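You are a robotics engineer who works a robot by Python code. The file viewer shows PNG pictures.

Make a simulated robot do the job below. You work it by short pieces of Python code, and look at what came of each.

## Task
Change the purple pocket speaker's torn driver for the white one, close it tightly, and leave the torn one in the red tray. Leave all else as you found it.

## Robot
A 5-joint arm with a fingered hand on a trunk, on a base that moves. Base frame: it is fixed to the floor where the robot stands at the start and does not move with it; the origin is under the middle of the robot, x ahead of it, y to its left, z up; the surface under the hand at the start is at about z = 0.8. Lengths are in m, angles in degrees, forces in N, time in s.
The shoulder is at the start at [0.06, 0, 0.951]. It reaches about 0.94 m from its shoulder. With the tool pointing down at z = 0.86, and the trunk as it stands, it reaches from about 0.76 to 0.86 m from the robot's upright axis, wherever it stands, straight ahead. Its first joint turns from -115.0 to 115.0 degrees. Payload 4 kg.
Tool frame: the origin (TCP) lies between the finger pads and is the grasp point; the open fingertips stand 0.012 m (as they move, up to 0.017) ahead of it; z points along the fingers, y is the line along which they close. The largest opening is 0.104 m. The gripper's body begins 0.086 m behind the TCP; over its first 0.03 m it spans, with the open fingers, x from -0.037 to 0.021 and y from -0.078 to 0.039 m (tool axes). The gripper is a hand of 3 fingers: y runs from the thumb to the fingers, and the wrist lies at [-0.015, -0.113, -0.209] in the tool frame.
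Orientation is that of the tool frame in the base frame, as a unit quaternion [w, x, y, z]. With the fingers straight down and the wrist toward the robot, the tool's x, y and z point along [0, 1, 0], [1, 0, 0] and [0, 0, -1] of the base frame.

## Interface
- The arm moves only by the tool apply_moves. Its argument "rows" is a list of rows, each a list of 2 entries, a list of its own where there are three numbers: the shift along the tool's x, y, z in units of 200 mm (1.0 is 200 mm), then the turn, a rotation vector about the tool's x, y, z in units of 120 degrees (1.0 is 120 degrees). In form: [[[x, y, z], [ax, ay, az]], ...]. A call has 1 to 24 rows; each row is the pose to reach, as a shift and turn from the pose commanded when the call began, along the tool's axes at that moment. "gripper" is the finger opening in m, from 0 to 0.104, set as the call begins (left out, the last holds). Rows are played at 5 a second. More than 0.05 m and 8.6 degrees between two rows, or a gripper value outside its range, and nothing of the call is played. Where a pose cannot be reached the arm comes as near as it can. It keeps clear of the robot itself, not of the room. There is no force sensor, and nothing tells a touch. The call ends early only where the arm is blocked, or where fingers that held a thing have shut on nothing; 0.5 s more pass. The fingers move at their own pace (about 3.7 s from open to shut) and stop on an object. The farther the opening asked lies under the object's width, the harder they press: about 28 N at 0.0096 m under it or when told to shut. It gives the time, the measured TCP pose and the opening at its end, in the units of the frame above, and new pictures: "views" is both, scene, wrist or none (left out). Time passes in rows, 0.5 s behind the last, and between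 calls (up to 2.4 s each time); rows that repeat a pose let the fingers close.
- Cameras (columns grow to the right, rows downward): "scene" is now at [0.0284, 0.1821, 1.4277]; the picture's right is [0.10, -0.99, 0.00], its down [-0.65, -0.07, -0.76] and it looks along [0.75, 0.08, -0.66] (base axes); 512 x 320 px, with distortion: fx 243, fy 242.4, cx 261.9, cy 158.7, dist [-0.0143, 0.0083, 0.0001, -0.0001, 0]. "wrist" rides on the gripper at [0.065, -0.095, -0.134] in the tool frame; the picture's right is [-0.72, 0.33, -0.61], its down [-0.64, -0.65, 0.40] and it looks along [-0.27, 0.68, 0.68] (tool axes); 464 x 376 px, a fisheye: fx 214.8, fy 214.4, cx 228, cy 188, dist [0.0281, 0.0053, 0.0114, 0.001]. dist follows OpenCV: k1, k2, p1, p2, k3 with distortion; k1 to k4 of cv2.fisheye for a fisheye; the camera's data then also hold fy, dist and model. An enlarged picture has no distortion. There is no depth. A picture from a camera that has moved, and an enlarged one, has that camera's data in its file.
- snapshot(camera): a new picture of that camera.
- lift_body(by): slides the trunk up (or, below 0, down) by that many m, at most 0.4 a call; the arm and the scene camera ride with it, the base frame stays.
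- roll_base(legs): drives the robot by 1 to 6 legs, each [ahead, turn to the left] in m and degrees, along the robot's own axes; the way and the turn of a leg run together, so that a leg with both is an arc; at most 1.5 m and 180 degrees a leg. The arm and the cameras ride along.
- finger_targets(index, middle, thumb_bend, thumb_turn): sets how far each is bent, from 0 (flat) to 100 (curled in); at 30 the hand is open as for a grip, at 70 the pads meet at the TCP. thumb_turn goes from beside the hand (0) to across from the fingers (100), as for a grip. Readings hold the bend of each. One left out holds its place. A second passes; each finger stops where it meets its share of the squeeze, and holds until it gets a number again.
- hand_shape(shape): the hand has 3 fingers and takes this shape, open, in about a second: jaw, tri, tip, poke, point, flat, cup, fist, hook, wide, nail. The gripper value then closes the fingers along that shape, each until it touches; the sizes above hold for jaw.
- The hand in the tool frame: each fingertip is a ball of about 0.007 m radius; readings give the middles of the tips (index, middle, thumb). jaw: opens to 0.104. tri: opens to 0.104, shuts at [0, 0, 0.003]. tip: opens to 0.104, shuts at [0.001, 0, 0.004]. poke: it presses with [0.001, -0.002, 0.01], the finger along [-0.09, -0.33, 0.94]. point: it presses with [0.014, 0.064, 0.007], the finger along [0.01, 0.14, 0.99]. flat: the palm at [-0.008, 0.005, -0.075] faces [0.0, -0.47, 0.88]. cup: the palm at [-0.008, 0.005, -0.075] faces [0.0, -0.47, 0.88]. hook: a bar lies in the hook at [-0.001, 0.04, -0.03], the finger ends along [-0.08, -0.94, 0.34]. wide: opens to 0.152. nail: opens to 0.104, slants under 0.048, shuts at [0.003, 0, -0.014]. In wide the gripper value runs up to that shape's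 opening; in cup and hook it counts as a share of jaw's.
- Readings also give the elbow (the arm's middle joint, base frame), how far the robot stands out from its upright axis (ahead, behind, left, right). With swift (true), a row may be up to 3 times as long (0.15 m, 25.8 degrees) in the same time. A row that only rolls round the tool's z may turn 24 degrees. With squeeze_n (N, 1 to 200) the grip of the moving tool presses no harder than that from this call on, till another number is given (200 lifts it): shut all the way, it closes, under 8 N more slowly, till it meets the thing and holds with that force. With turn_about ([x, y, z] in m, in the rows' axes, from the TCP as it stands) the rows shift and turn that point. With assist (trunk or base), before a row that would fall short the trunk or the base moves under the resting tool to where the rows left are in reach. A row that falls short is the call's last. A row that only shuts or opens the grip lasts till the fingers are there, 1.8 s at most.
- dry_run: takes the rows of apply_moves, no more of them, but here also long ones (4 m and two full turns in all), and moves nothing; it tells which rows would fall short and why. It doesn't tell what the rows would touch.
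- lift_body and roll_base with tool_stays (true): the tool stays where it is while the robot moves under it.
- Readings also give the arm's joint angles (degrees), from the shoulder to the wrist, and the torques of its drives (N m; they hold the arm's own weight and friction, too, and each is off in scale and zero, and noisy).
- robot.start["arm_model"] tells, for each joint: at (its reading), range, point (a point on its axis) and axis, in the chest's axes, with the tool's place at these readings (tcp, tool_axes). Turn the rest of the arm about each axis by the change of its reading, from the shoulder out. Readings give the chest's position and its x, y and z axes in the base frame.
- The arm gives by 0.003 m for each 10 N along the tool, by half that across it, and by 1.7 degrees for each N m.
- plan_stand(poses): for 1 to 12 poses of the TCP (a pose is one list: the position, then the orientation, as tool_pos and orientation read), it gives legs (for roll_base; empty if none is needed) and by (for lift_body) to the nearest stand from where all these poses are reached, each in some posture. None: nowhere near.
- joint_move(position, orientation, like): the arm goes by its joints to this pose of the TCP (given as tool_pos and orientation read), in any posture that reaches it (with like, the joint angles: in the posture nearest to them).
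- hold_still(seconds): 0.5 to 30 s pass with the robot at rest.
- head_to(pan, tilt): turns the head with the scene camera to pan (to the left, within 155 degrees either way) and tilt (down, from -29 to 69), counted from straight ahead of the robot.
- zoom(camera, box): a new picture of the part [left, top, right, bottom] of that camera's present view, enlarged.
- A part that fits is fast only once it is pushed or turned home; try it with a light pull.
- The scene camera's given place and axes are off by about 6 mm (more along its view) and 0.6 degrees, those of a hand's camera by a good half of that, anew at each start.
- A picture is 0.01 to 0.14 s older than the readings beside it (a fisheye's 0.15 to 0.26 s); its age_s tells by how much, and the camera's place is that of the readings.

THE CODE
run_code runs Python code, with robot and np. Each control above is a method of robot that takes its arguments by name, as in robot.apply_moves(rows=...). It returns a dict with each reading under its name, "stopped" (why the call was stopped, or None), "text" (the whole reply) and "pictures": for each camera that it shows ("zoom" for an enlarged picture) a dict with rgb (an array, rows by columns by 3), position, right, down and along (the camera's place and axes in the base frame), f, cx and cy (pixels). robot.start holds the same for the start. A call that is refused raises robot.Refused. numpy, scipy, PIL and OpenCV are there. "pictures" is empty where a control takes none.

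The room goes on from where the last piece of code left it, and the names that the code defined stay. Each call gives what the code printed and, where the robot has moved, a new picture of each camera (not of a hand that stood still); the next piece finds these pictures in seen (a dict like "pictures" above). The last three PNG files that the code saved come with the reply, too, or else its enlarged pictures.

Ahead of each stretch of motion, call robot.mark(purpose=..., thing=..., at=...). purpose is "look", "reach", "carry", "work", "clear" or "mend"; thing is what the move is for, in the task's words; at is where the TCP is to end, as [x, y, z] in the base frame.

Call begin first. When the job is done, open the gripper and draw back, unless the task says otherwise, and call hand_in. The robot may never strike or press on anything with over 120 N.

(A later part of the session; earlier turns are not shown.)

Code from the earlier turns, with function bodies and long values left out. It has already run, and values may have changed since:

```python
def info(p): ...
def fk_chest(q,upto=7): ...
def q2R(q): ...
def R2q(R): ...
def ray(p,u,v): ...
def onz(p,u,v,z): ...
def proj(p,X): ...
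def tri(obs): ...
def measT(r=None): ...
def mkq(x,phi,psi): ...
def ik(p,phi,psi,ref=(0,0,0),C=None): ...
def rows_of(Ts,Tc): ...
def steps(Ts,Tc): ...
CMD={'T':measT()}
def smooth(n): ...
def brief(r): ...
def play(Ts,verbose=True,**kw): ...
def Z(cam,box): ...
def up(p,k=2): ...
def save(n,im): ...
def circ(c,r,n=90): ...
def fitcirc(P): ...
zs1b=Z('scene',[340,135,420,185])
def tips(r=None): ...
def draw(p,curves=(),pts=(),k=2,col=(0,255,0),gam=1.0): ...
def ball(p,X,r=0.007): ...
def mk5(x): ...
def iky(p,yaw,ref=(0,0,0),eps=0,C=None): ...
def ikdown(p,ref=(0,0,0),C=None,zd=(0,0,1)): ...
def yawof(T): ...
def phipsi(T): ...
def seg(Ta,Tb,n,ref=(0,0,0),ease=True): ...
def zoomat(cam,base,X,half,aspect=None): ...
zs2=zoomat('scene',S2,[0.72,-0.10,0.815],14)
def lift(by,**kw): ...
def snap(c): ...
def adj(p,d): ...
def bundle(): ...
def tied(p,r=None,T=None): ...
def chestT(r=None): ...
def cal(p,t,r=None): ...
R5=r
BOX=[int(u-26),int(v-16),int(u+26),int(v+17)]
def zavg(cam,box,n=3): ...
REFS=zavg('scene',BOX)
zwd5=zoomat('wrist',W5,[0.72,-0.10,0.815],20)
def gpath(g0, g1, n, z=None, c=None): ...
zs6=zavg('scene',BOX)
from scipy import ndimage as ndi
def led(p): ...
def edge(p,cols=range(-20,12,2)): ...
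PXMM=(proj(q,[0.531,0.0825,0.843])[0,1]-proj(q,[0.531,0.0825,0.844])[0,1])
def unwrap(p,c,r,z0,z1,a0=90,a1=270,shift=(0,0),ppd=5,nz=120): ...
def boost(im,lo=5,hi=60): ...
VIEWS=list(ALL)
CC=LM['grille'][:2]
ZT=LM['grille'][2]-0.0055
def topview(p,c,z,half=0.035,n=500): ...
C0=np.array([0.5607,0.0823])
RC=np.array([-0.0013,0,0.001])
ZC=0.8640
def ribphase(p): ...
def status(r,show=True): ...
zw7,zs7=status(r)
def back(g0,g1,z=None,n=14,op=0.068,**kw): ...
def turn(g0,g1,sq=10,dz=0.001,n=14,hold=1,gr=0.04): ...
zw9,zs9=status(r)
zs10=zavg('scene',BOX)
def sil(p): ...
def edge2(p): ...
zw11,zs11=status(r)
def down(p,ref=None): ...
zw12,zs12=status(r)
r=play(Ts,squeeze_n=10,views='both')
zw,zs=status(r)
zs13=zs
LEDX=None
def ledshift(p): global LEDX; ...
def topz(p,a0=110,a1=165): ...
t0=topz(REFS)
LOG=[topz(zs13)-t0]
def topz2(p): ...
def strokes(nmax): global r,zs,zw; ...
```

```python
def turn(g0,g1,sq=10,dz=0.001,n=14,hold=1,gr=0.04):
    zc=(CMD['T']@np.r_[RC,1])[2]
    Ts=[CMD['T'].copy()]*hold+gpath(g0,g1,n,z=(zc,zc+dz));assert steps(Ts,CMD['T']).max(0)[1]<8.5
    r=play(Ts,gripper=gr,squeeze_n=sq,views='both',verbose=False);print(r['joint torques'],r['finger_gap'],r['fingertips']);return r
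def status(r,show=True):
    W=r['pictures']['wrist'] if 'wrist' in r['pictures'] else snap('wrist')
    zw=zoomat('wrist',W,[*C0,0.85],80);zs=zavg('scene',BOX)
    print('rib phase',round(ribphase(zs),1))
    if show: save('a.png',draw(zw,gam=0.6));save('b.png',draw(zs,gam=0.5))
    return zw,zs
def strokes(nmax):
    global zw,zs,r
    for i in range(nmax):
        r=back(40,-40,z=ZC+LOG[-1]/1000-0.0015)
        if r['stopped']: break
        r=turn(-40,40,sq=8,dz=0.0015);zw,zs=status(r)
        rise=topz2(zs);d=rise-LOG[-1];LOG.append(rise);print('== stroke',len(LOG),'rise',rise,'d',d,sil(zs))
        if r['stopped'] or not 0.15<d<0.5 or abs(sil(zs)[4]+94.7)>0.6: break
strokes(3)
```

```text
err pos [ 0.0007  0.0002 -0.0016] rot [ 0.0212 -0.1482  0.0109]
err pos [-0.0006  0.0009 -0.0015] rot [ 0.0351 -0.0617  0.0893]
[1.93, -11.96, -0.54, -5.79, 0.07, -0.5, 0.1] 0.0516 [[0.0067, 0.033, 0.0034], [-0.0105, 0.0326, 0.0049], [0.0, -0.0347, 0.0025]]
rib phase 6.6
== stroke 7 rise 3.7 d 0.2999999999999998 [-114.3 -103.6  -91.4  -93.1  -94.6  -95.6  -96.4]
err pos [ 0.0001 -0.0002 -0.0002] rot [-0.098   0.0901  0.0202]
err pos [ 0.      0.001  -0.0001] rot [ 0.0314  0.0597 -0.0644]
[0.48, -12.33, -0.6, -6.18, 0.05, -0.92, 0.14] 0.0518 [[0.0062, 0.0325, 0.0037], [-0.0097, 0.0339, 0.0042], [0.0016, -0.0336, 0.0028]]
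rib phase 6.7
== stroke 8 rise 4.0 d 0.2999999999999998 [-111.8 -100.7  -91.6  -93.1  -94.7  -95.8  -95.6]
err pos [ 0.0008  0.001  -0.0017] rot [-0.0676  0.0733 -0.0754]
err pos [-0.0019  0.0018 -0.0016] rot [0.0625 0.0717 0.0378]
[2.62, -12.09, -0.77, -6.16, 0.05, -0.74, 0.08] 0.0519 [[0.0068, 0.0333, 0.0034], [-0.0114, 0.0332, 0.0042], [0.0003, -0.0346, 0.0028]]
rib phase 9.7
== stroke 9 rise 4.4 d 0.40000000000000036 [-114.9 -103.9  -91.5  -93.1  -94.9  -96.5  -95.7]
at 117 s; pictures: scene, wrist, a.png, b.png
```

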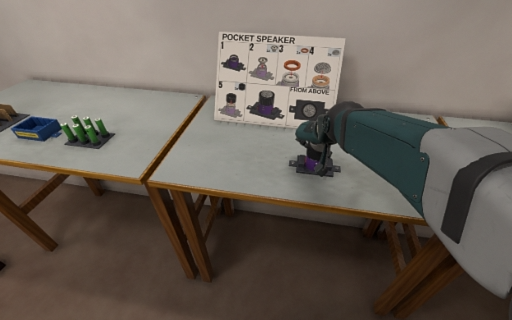

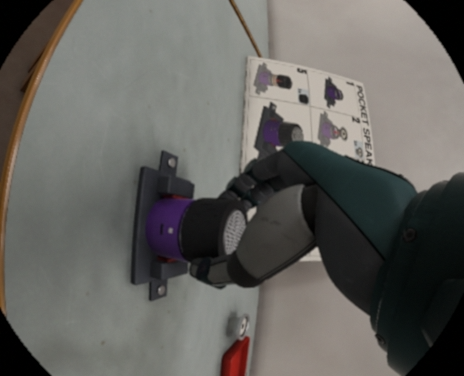

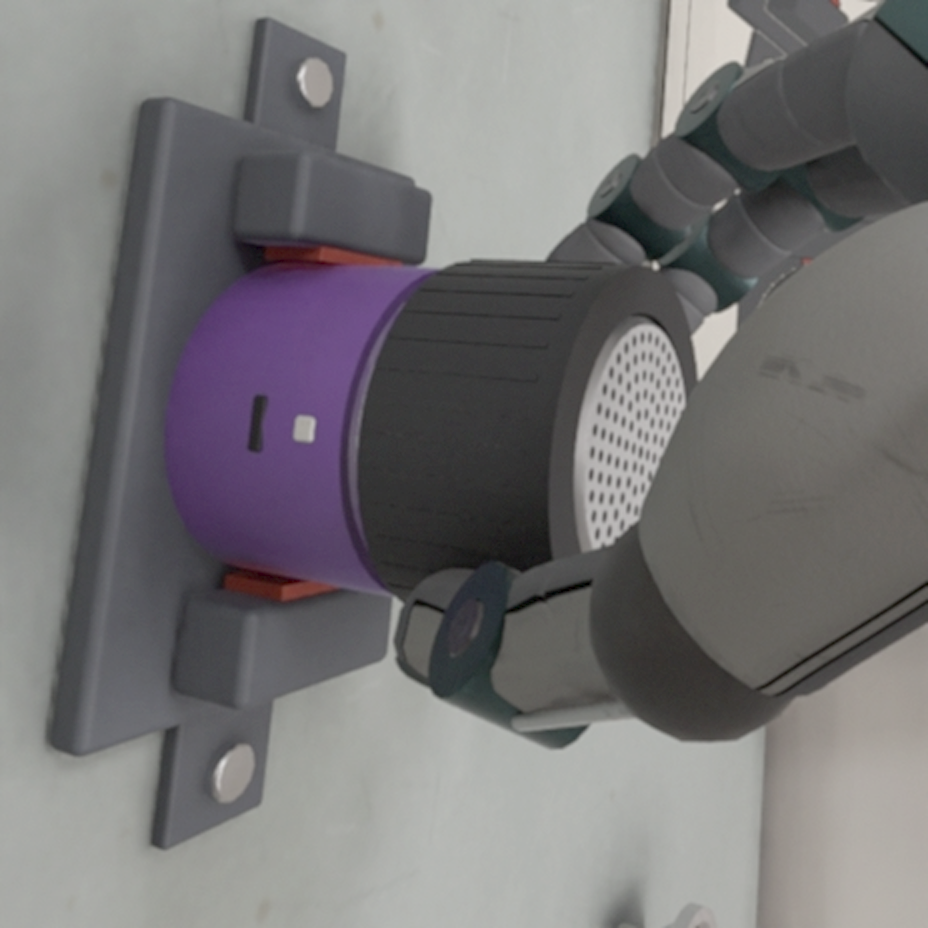

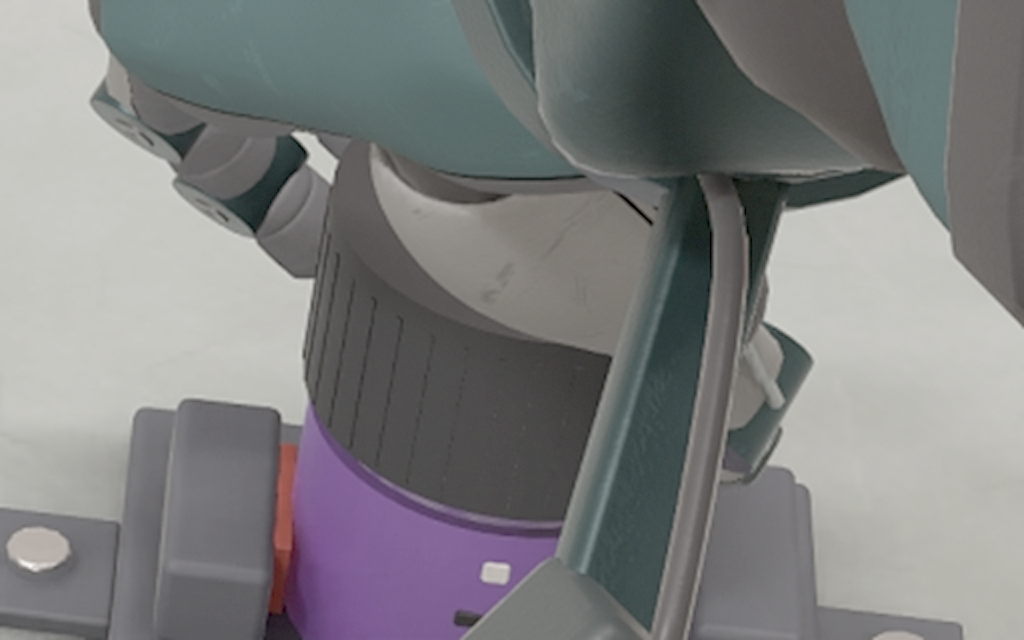

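```python
strokes(2)
```

```text
err pos [-0.0006 -0.0003 -0.002 ] rot [ 0.1212 -0.2303 -0.1208]
err pos [-0.0007  0.0006 -0.002 ] rot [-0.1103 -0.0031 -0.0213]
[2.48, -12.05, -0.55, -6.76, 0.07, -1.12, 0.09] 0.0515 [[0.006, 0.0333, 0.0037], [-0.0114, 0.0343, 0.0057], [-0.0002, -0.0343, 0.0027]]
rib phase 4.1
== stroke 10 rise 3.0 d -1.4000000000000004 [-112.6 -101.3  -92.2  -93.4  -94.4  -95.3  -94.5]
at 125 s; pictures: scene, wrist, a.png, b.png
```

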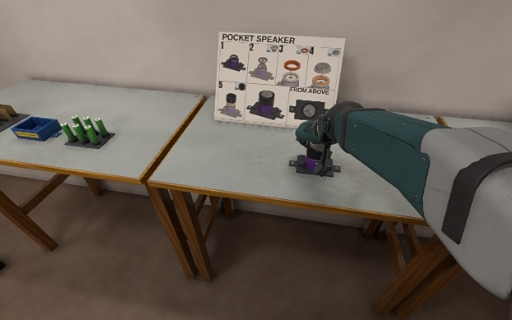

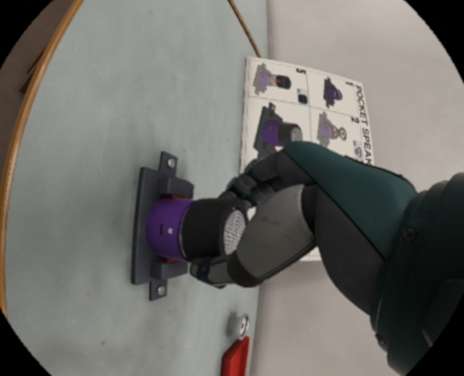

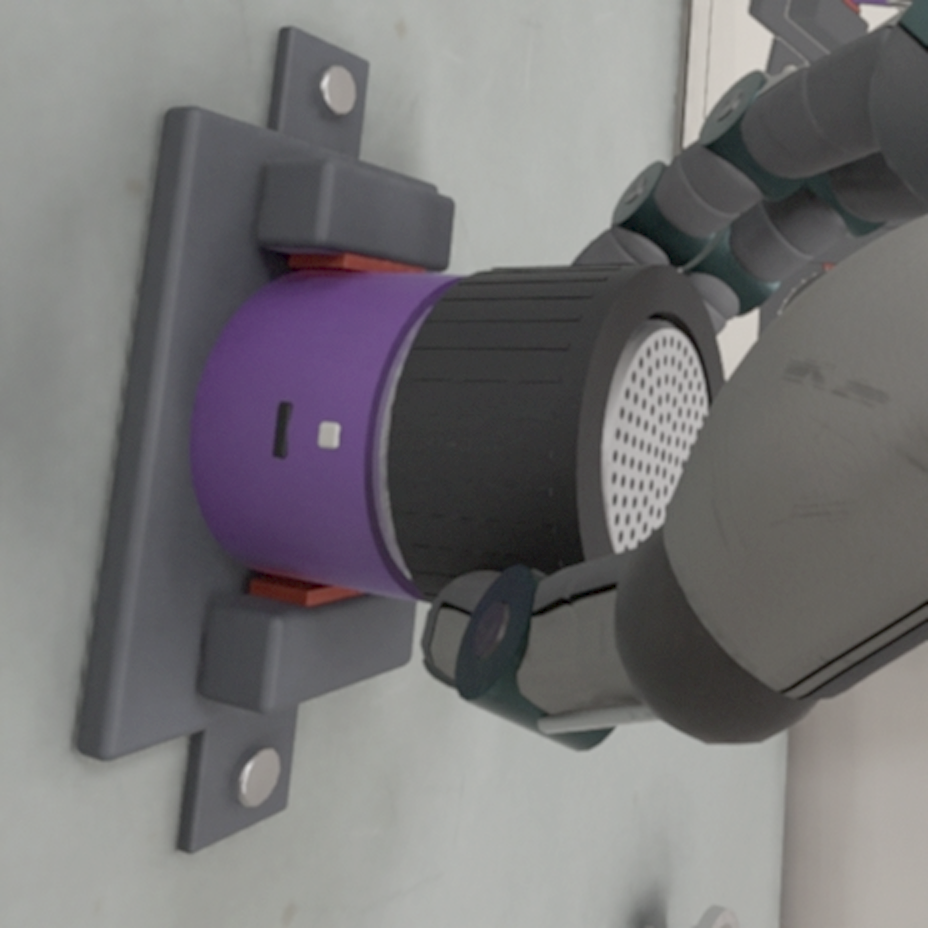

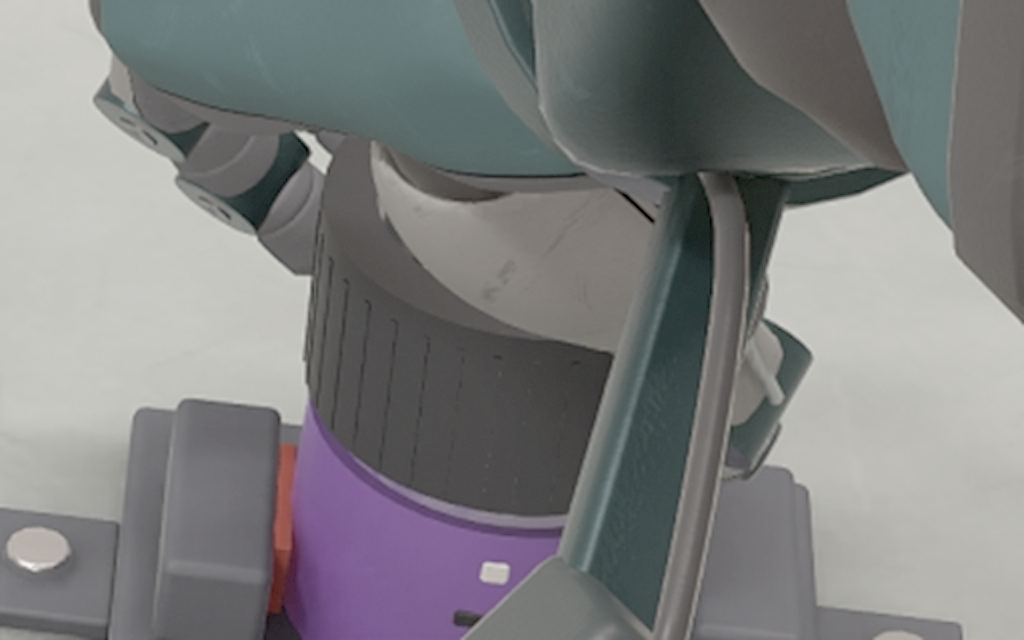

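```python
robot.mark(purpose='reach',thing='black collar of the pocket speaker',at=[float(C0[0]),float(C0[1]),0.87])
r=back(40,0,z=0.869,n=8,views='both');brief(r);R14=r;zw14,zs14=status(r)
print(topz2(zs14),sil(zs14))
```

```text
err pos [ 0.0014 -0.0004 -0.0006] rot [-0.0753 -0.0864 -0.0553]
stopped : None
time_s : 127.6
tool_pos : [0.5619, 0.0832, 0.8694]
orientation : [0.001, 0.657, 0.754, 0.0]
finger_gap : 0.0677
bend : [44.0, 44.0, 44.0, 99.0]
fingertips : [[0.0066, 0.0415, 0.0046], [-0.0105, 0.0414, 0.0047], [-0.0006, -0.0418, 0.0029]]
joint angles : [-7.8, 1.0, 0.0, 105.8, 0.0, 36.1, 0.0]
joint torques : [0.65, -13.77, -0.53, -6.41, 0.05, -0.66, 0.24]
chest position : [-0.0008, 0.0004, 0.8071]
robot x, y, heading : [-0.0003, 0.0035, 0.1]
rib phase 3.0
4.85 [-87.5 -89.1 -90.9 -92.5 -94.1 -95.5 -94.9]
at 128 s; pictures: scene, wrist, a.png, b.png
```

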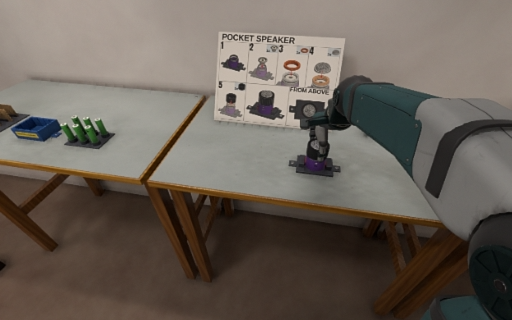

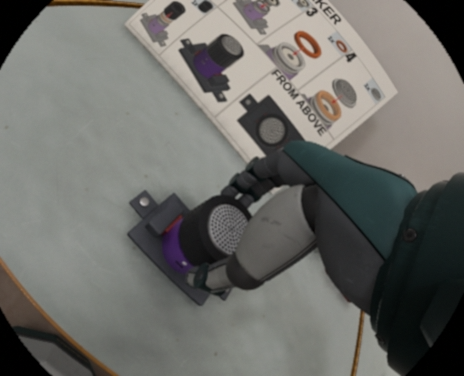

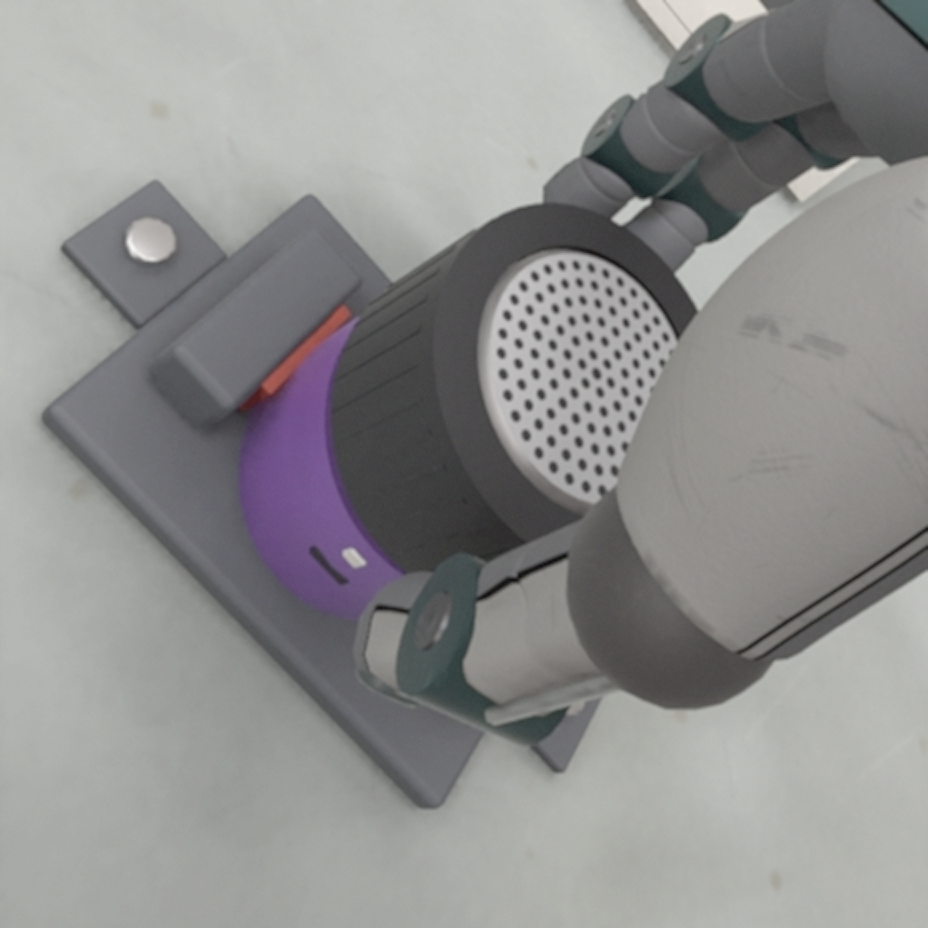

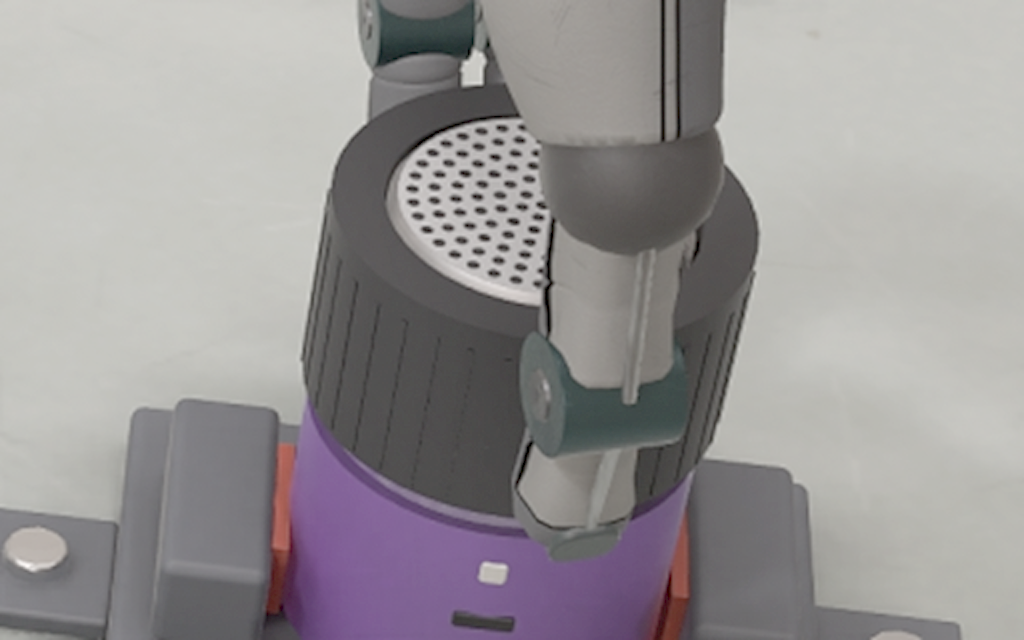

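```python
robot.mark(purpose='carry',thing='black collar of the pocket speaker',at=[0.535,0.25,0.82])
ZG=0.869
Ts=[CMD['T'].copy()]*2+[down([*C0,ZG+d]) for d in (0.002,0.005,0.008)]
r=play(Ts,gripper=0.04,squeeze_n=8,views='both');R15=r;zw15,zs15=status(r)
```

```text
stopped : None
time_s : 129.4
tool_pos : [0.5601, 0.0833, 0.8787]
orientation : [0.002, 0.657, 0.754, 0.001]
finger_gap : 0.0526
bend : [50.0, 50.0, 50.0, 100.0]
fingertips : [[0.0061, 0.0335, 0.0046], [-0.0117, 0.0324, 0.0048], [0.0, -0.0334, 0.0023]]
joint angles : [-7.8, 0.8, 0.0, 104.8, 0.0, 37.3, -0.1]
joint torques : [0.11, -15.01, -0.42, -6.34, 0.1, -0.54, 0.3]
chest position : [-0.0008, 0.0004, 0.8071]
robot x, y, heading : [-0.0003, 0.0035, 0.1]
err pos [-0.0004 -0.0003  0.0007] rot [-0.237  -0.0974 -0.0551]
rib phase 6.7
at 129 s; pictures: scene, wrist, a.png, b.png
```

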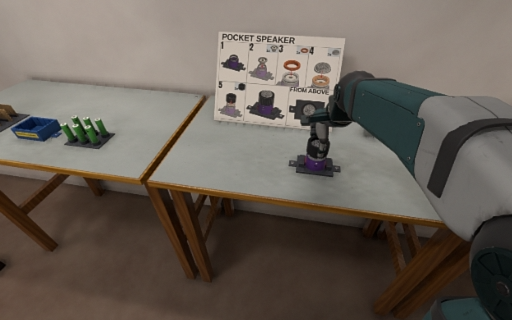

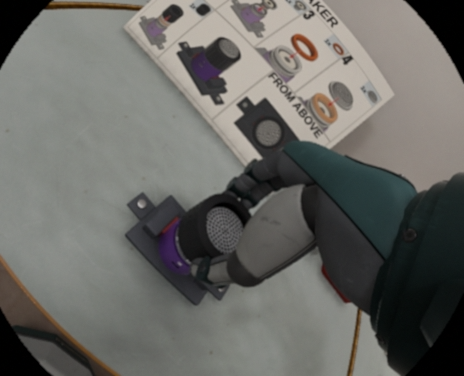

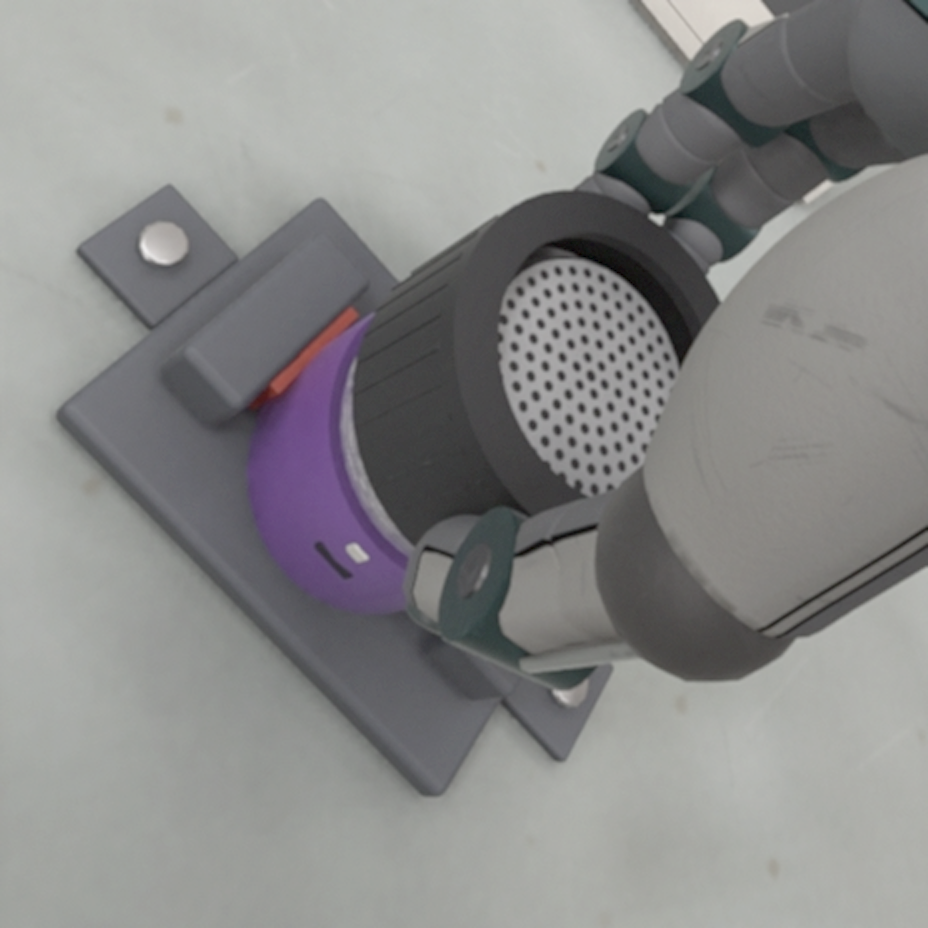

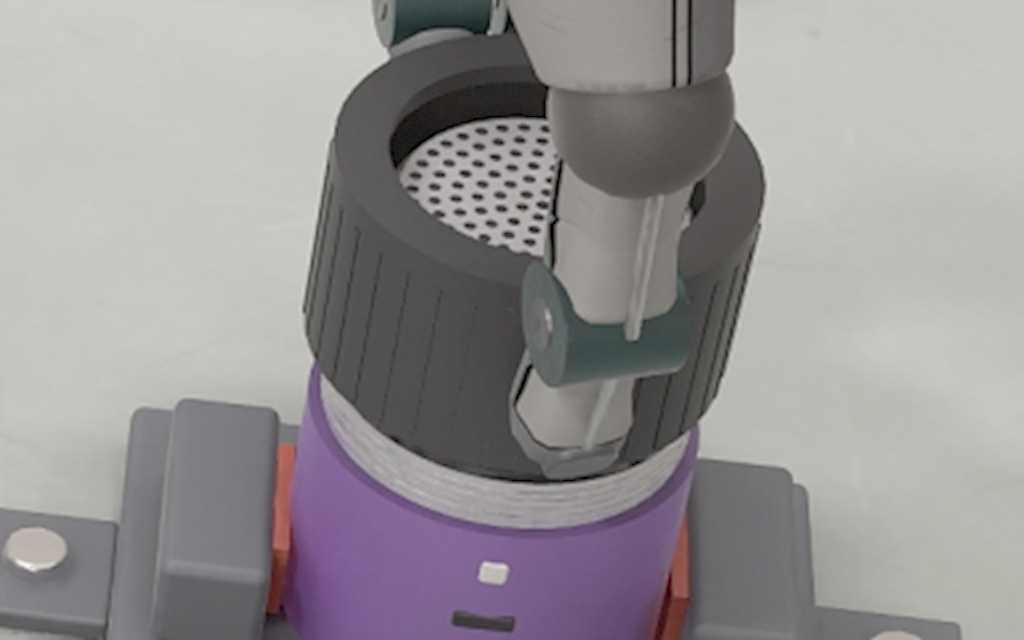

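```python
LM=bundle()
CC=LM['grille'][:2];ZT=LM['grille'][2]-0.0055;ZTAB=LM['s1'][2];LEDX=None
print('top',topz(REFS,108,140),ZT,ZTAB)
def bridge(pa,pb,ztop,za,zb,vup=0.04,vdn=0.03,vmax=0.17,acc=0.25):
    """straight up from pa to za, over ztop, straight down from zb to pb; sampled at 5 Hz"""
    pa=np.array(pa,float);pb=np.array(pb,float)
    A=np.r_[pa[:2],za];B=np.r_[pb[:2],zb];A1=np.r_[pa[:2],ztop];B1=np.r_[pb[:2],ztop]
    t=np.linspace(0,1,200)[:,None];M=(A1+B1)/2
    q=lambda a,b,c:(1-t)**2*a+2*t*(1-t)*b+t*t*c
    parts=[(pa+(A-pa)*t,vup),(q(A,A1,M),vmax),(q(M,B1,B),vmax),(B+(pb-B)*t,vdn)]
    P=np.vstack([p for p,v in parts]);V=np.concatenate([np.full(200,v) for p,v in parts])
    ds=np.linalg.norm(np.diff(P,axis=0),axis=1);keep=np.r_[True,ds>1e-9];P=P[keep];V=V[keep];ds=np.linalg.norm(np.diff(P,axis=0),axis=1)
    V[0]=V[-1]=0.005
    for i in range(1,len(V)): V[i]=min(V[i],np.sqrt(V[i-1]**2+2*acc*ds[i-1]))
    for i in range(len(V)-2,-1,-1): V[i]=min(V[i],np.sqrt(V[i+1]**2+2*acc*ds[i]))
    tt=np.r_[0,np.cumsum(ds/((V[1:]+V[:-1])/2))];n=int(np.ceil(tt[-1]/0.2))
    ts=np.arange(1,n+1)/n*tt[-1]
    return np.stack([np.interp(ts,tt,P[:,k]) for k in range(3)],1)
def here(): return (CMD['T']@np.r_[RC,1])[:3]
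def go(P,hold=0,**kw):
    Ts=[CMD['T'].copy()]*hold+[down(p) for p in P];print('rows',len(Ts),steps(Ts,CMD['T']).max(0));assert len(Ts)<=24
    return play(Ts,**kw)
RAD=np.hypot(C0[0]-0.06,C0[1])
def az(a): return np.array([0.06+RAD*np.cos(np.radians(a)),RAD*np.sin(np.radians(a))])
PK={'collar':az(-24),'grille':az(-15),'ring':az(-6.5)};print(PK)
P=bridge(here(),[*PK['collar'],ZG-0.040],ZG+0.056,ZG+0.040,ZG-0.025,vdn=0.05)
robot.mark(purpose='carry',thing='black collar of the pocket speaker',at=[*map(float,PK['collar']),0.821])
r=go(P,views='both');R16=r
S=r['pictures']['scene'];W=r['pictures']['wrist']
zs16=zavg('scene',BOX);zc16=zoomat('scene',S,[*PK['collar'],0.825],22)
save('a.png',draw(zs16,gam=0.8));q=cal(zc16,'s');save('b.png',draw(q,[circ([*PK['collar'],ZTAB],0.029),circ([*PK['collar'],ZTAB+0.009],0.029)],gam=0.6))
```

```text
cost 131.47263860910473 289 {'s': array([ 0.0037,  0.0029, -0.0013,  0.0023, -0.0056, -0.0151]), 'w': array([ 0.0024, -0.0022,  0.0004,  0.0025, -0.0014, -0.0019])} [0.0017 0.0018 0.0018 0.0023 0.0023 0.002  0.0005 0.0004 0.001  0.0015 0.0016 0.0018]
grille [0.5617 0.0824 0.8807] [0.0007 0.0003 0.0008]
lbolt [0.5653 0.1466 0.8063] [0.0008 0.0003 0.0009]
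ltb [0.5773 0.1555 0.803 ] [0.0008 0.0004 0.0009]
ltf [0.554  0.1567 0.8029] [0.0008 0.0004 0.0009]
pbl [0.6    0.1317 0.8063] [0.0008 0.0003 0.0009]
pbr [0.5931 0.029  0.8073] [0.0008 0.0004 0.001 ]
pfl [0.5287 0.136  0.8061] [0.0008 0.0003 0.0009]
pfr [0.5227 0.0336 0.8072] [0.0007 0.0003 0.0009]
rbolt [0.5575 0.0185 0.8066] [0.0008 0.0004 0.0009]
rtb [0.5683 0.0082 0.8041] [0.0008 0.0004 0.0009]
rtf [0.5453 0.0098 0.8036] [0.0007 0.0004 0.0009]
s1 [0.5918 0.167  0.8   ] [0.0008 0.0004 0.0009]
s2 [0.6643 0.0958 0.8001] [0.0009 0.0004 0.0009]
s3 [0.5249 0.1221 0.8   ] [0.0008 0.0003 0.0009]
s4 [ 0.5758 -0.0151  0.8001] [0.0009 0.0005 0.0009]
s5 [0.481  0.0334 0.8   ] [0.0007 0.0004 0.0009]
top -0.8000000000000007 0.8751575619907738 0.8000263387379172
{'collar': array([ 0.5236, -0.2064]), 'grille': array([ 0.5501, -0.1313]), 'ring': array([ 0.5642, -0.0574])}
rows 18 [0.0339 3.9912]
stopped : None
time_s : 133.5
tool_pos : [0.5234, -0.2057, 0.8264]
orientation : [0.0, 0.846, 0.533, 0.001]
finger_gap : 0.0522
bend : [50.0, 50.0, 50.0, 100.0]
fingertips : [[0.0053, 0.0328, 0.0038], [-0.0117, 0.0324, 0.0048], [-0.0011, -0.0334, 0.0032]]
joint angles : [25.6, 2.7, 0.0, 110.7, 0.0, 29.6, -0.1]
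joint torques : [0.57, -15.47, -0.57, -6.41, 0.1, -0.54, 0.28]
chest position : [-0.0008, 0.0003, 0.8071]
robot x, y, heading : [-0.0003, 0.0035, 0.1]
err pos [-0.0007 -0.0005 -0.0036] rot [-0.0611  0.0969  0.0487]
at 133 s; pictures: scene, wrist, a.png, b.png
```

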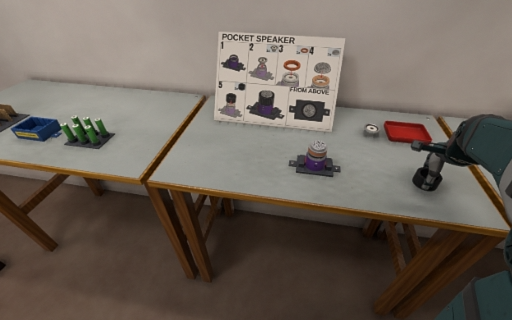

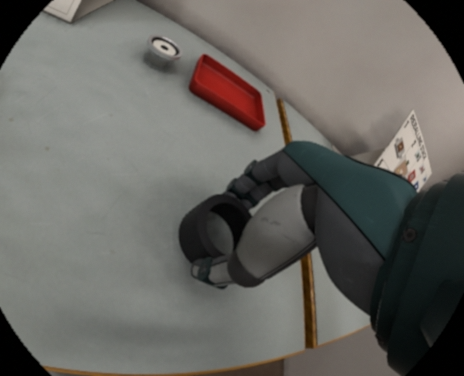

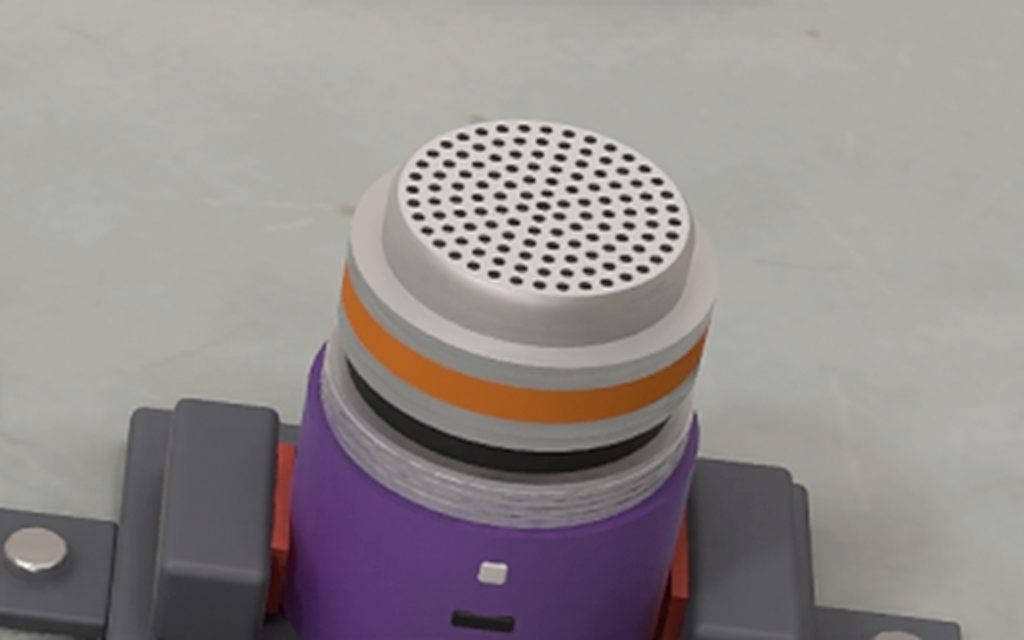

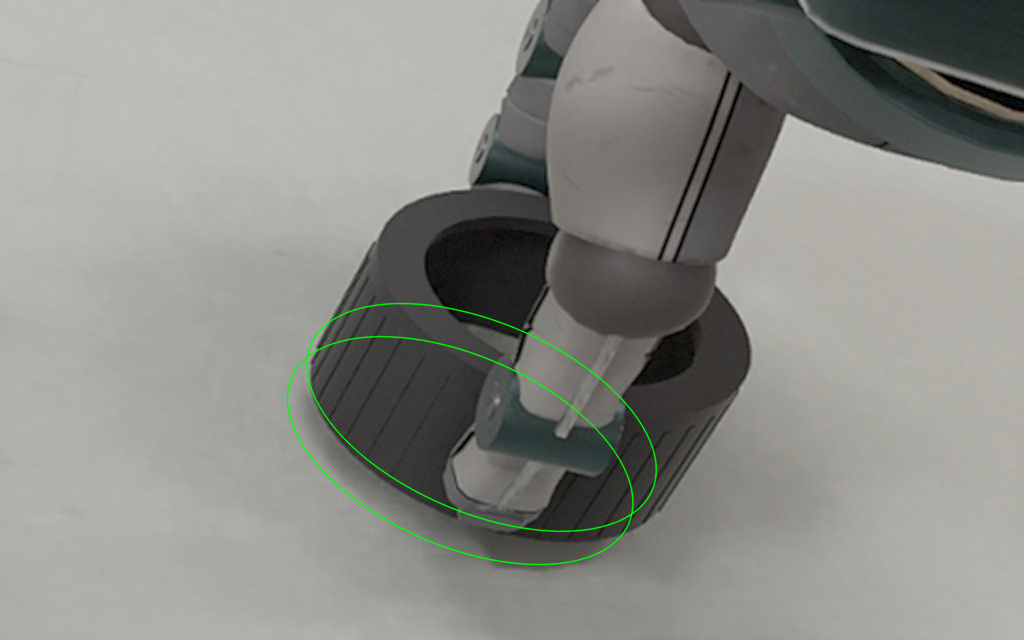

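```python
S16,W16=S,W
zsd=zoomat('scene',S16,[0.718,-0.098,0.815],12);zwd=zoomat('wrist',W16,[0.718,-0.098,0.815],28)
save('a.png',up(zsd));save('b.png',up(zwd))
q=cal(zs16,'s')
cs=[(0.8807,0.0198),(0.8705,0.0205),(0.8705,0.025),(0.8665,0.025),(0.8605,0.025),(0.8555,0.025),(0.843,0.0272)]
save('c.png',draw(q,[circ([*CC,z],rr) for z,rr in cs],k=3)[100:960,350:1200])
```

```text
at 133 s; pictures: a.png, b.png, c.png
```

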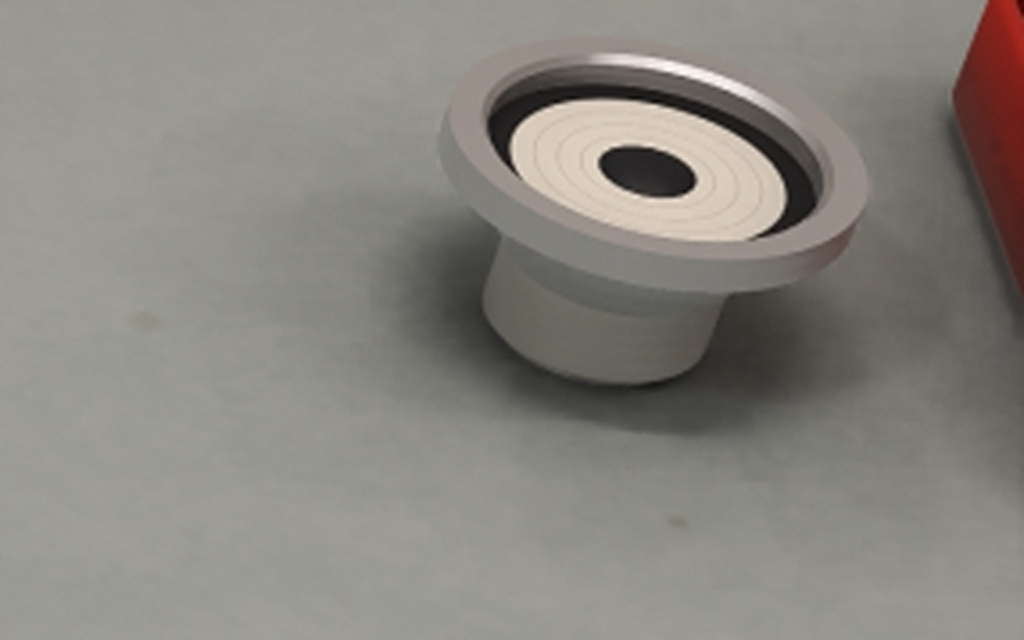

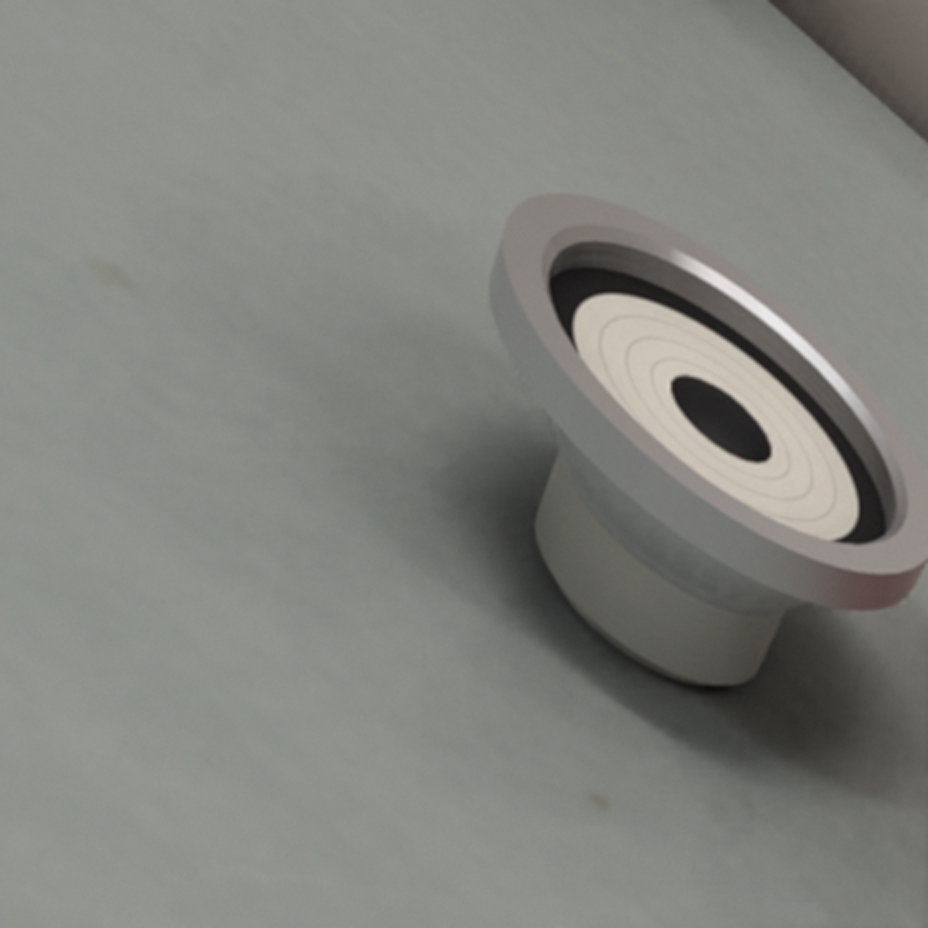

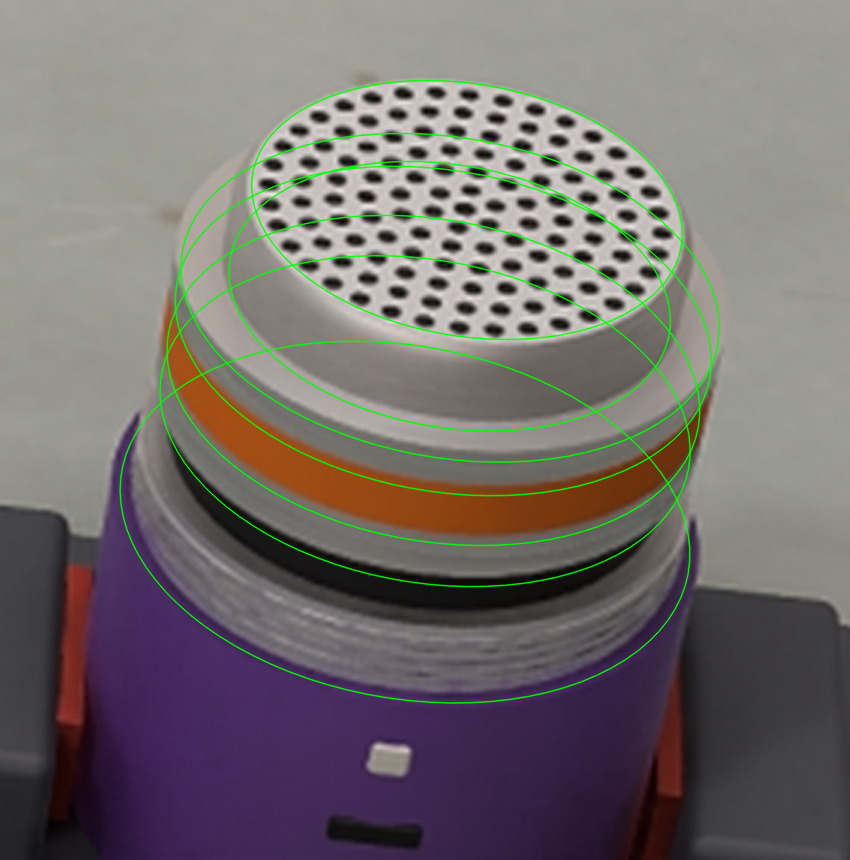

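```python
VIEWS+= [('s',zsd,dict(s7=(147,321),s8=(677,521),dust=(648,171))),('w',tied(zwd,R16),dict(s7=(110,273),s8=(599,800),dust=(721,419))),('s',zs2,dict(s7=(227,307),s8=(631,488))),('w',tied(zwd5,R5),dict(dust=(473,269))),('s',zs16,dict(grille=(543,206),lbolt=(37,549)))]
LM=bundle();CC=LM['grille'][:2];LEDX=None
CD=LM['dust'][:2];zd=LM['dust'][2]
q=cal(zsd,'s');save('a.png',draw(q,[circ([*CD,zd+0.004],0.0254),circ([*CD,zd-0.001],0.0254),circ([*CD,0.8],0.014)]))
q=cal(zwd,'w',R16);save('b.png',draw(q,[circ([*CD,zd+0.004],0.0254),circ([*CD,zd-0.001],0.0254),circ([*CD,0.8],0.014)]))
q=cal(zs1b,'s');print('tray',[onz(q,u/2,v/2,0.818) for u,v in [(418,226),(845,268),(940,488),(470,432)]])
r=go([[*PK['collar'],z] for z in (0.8255,0.8228,0.8215)],views='scene');R17=r
zc17=zoomat('scene',S,[*PK['collar'],0.825],22);q=cal(zc17,'s');save('c.png',draw(q,[circ([*PK['collar'],0.8],0.0293),circ([*PK['collar'],0.831],0.029)],gam=0.6))
```

```text
cost 136.96377132395045 343 {'s': array([ 0.0048,  0.0017, -0.0005,  0.0009, -0.007 , -0.0139]), 'w': array([ 0.0023, -0.0023,  0.0009,  0.0023, -0.0011, -0.001 ])} [0.0014 0.0014 0.0013 0.0018 0.0018 0.0014 0.0005 0.0004 0.0008 0.0013 0.0015 0.0013]
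dust [ 0.7501 -0.1143  0.8244] [0.0012 0.0005 0.0009]
grille [0.5619 0.0824 0.8804] [0.0007 0.0003 0.0008]
lbolt [0.5656 0.1467 0.806 ] [0.0007 0.0003 0.0008]
ltb [0.5777 0.1556 0.8028] [0.0008 0.0003 0.0008]
ltf [0.5544 0.1568 0.8027] [0.0007 0.0003 0.0008]
pbl [0.6003 0.1318 0.8059] [0.0008 0.0003 0.0009]
pbr [0.5934 0.0291 0.8069] [0.0008 0.0003 0.0009]
pfl [0.5291 0.1361 0.8059] [0.0007 0.0003 0.0008]
pfr [0.523  0.0337 0.807 ] [0.0007 0.0003 0.0008]
rbolt [0.5578 0.0186 0.8063] [0.0007 0.0003 0.0009]
rtb [0.5685 0.0083 0.8037] [0.0007 0.0003 0.0009]
rtf [0.5456 0.0099 0.8033] [0.0007 0.0003 0.0008]
s1 [0.5922 0.1671 0.7997] [0.0008 0.0003 0.0008]
s2 [0.6646 0.0958 0.7998] [0.0008 0.0003 0.0008]
s3 [0.5252 0.1222 0.7997] [0.0007 0.0003 0.0008]
s4 [ 0.576  -0.0148  0.7998] [0.0008 0.0004 0.0008]
s5 [0.4813 0.0336 0.7998] [0.0007 0.0004 0.0008]
s7 [ 0.7448 -0.0564  0.7998] [0.001  0.0005 0.0008]
s8 [ 0.7081 -0.1161  0.7997] [0.001  0.0005 0.0008]
tray [array([ 0.8154, -0.1778,  0.818 ]), array([ 0.8105, -0.3038,  0.818 ]), array([ 0.7128, -0.2984,  0.818 ]), array([ 0.7205, -0.1714,  0.818 ])]
rows 3 [0.0035 0.    ]
stopped : None
time_s : 134.5
tool_pos : [0.5245, -0.2048, 0.8217]
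orientation : [0.0, 0.846, 0.533, 0.001]
finger_gap : 0.0529
bend : [50.0, 50.0, 50.0, 100.0]
fingertips : [[0.0053, 0.0328, 0.0038], [-0.0117, 0.0324, 0.0048], [0.0001, -0.0353, 0.0027]]
joint angles : [25.6, 3.1, 0.0, 111.4, 0.0, 28.5, -0.1]
joint torques : [0.07, -14.66, -0.45, -5.87, 0.09, -0.66, 0.33]
chest position : [-0.0008, 0.0003, 0.8071]
robot x, y, heading : [-0.0003, 0.0035, 0.1]
err pos [ 0.0004  0.0004 -0.0008] rot [-0.0611  0.0969  0.0486]
at 135 s; pictures: scene, wrist, a.png, b.png, c.png
```

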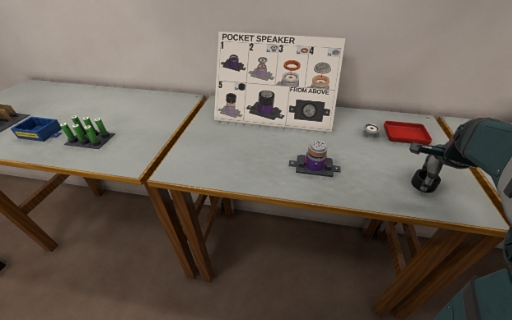

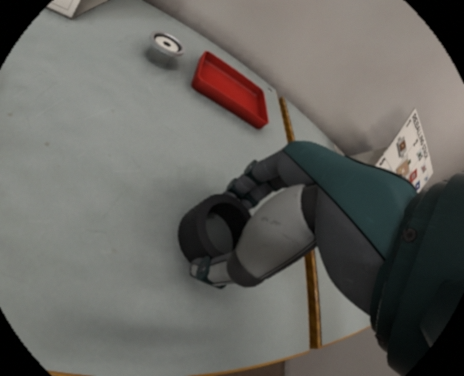

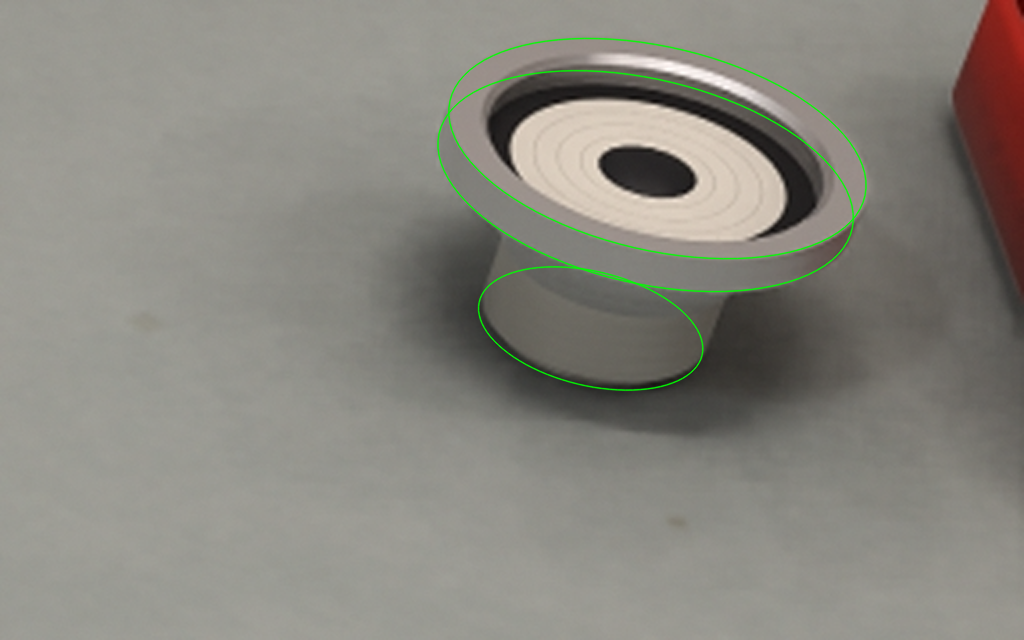

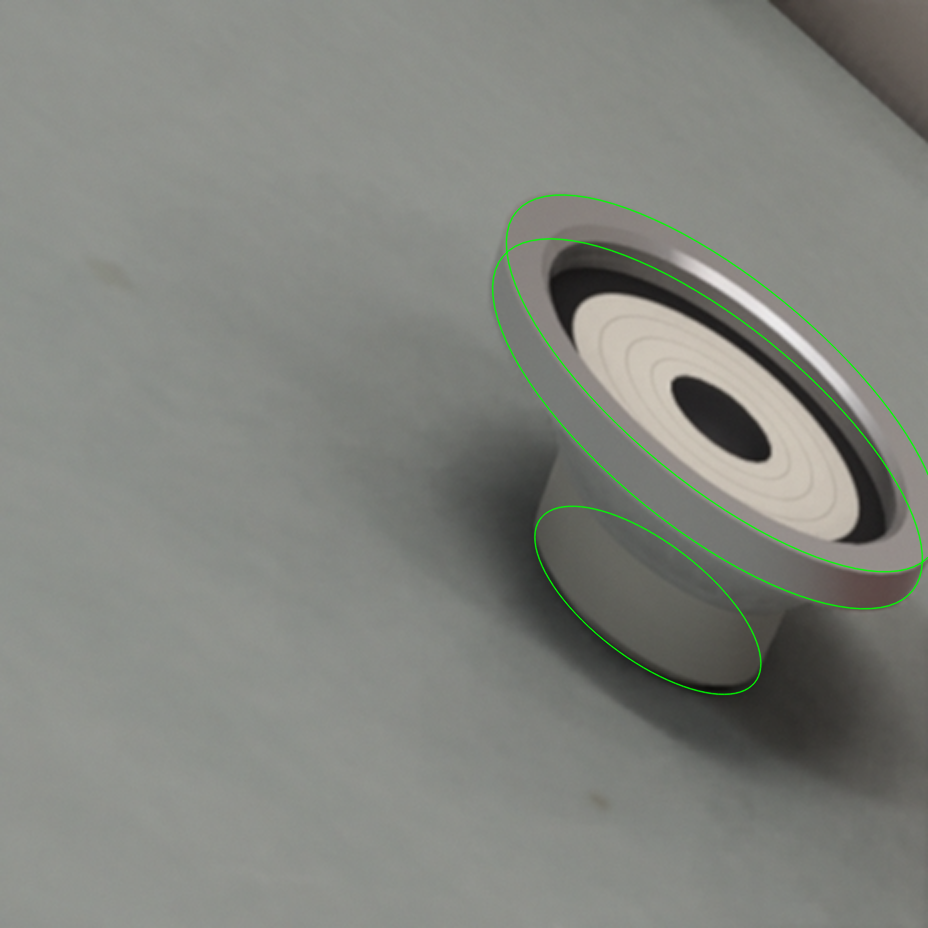

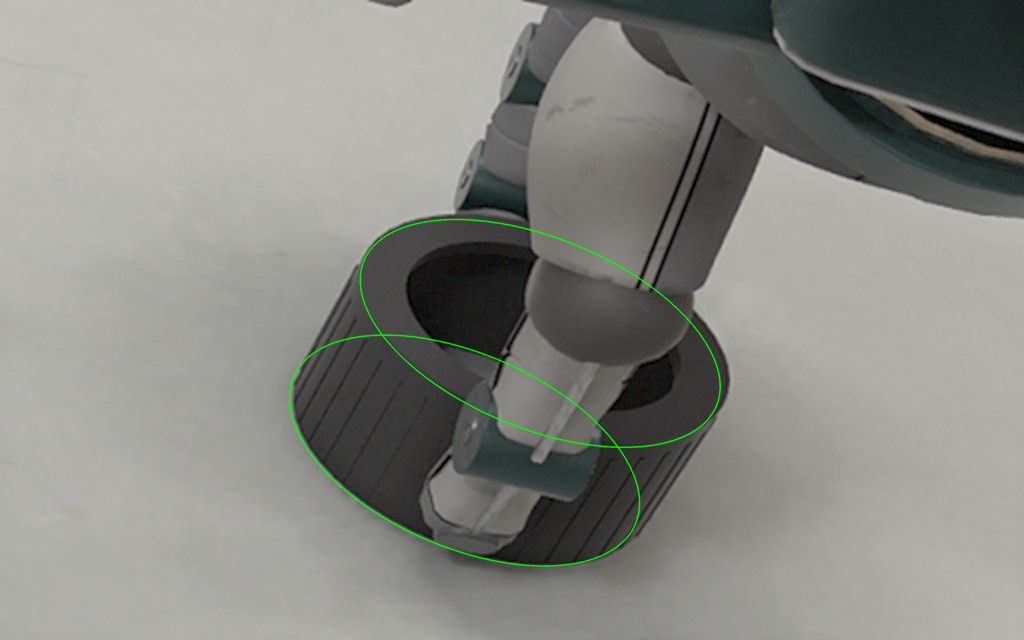

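```python
C0=np.array([0.5619,0.0824]);ZR=0.8698;ZPC=0.8215
robot.mark(purpose='reach',thing='orange ring with the grille on it',at=[*map(float,C0),ZR+0.001])
P=bridge(here(),[*C0,ZR],0.925,0.852,0.90,vup=0.08,vdn=0.05)
r=go(P,hold=1,gripper=0.068,views='both');R18=r
zw18,zs18=status(r,show=False)
q=cal(zw18,'w',r);save('a.png',draw(q,[circ([*C0,0.868],0.0254),circ([*C0,0.862],0.0254)]+[ball(q,X) for X in tips()],gam=0.7))
q=cal(zs18,'s');save('b.png',draw(q,[ball(q,X) for X in tips()],gam=0.7));print(tips())
```

```text
rows 19 [0.0325 3.8156]
stopped : None
time_s : 139.3
tool_pos : [0.562, 0.0833, 0.8706]
orientation : [0.0, 0.656, 0.754, -0.002]
finger_gap : 0.0707
bend : [43.0, 44.0, 43.0, 99.0]
fingertips : [[0.0065, 0.041, 0.0042], [-0.0107, 0.0406, 0.004], [-0.0002, -0.0429, 0.0025]]
joint angles : [-7.8, 1.4, 0.0, 105.1, 0.0, 36.7, -0.2]
joint torques : [0.82, -14.52, -0.7, -6.12, 0.07, -0.63, 0.28]
chest position : [-0.0007, 0.0004, 0.8071]
robot x, y, heading : [-0.0003, 0.0035, 0.1]
err pos [ 0.0003 -0.0004 -0.0002] rot [ 0.1728 -0.1507 -0.1489]
rib phase 7.5
[[0.6017 0.0954 0.8663]
 [0.6037 0.0783 0.8665]
 [0.5195 0.0772 0.8682]]
at 139 s; pictures: scene, wrist, a.png, b.png
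```

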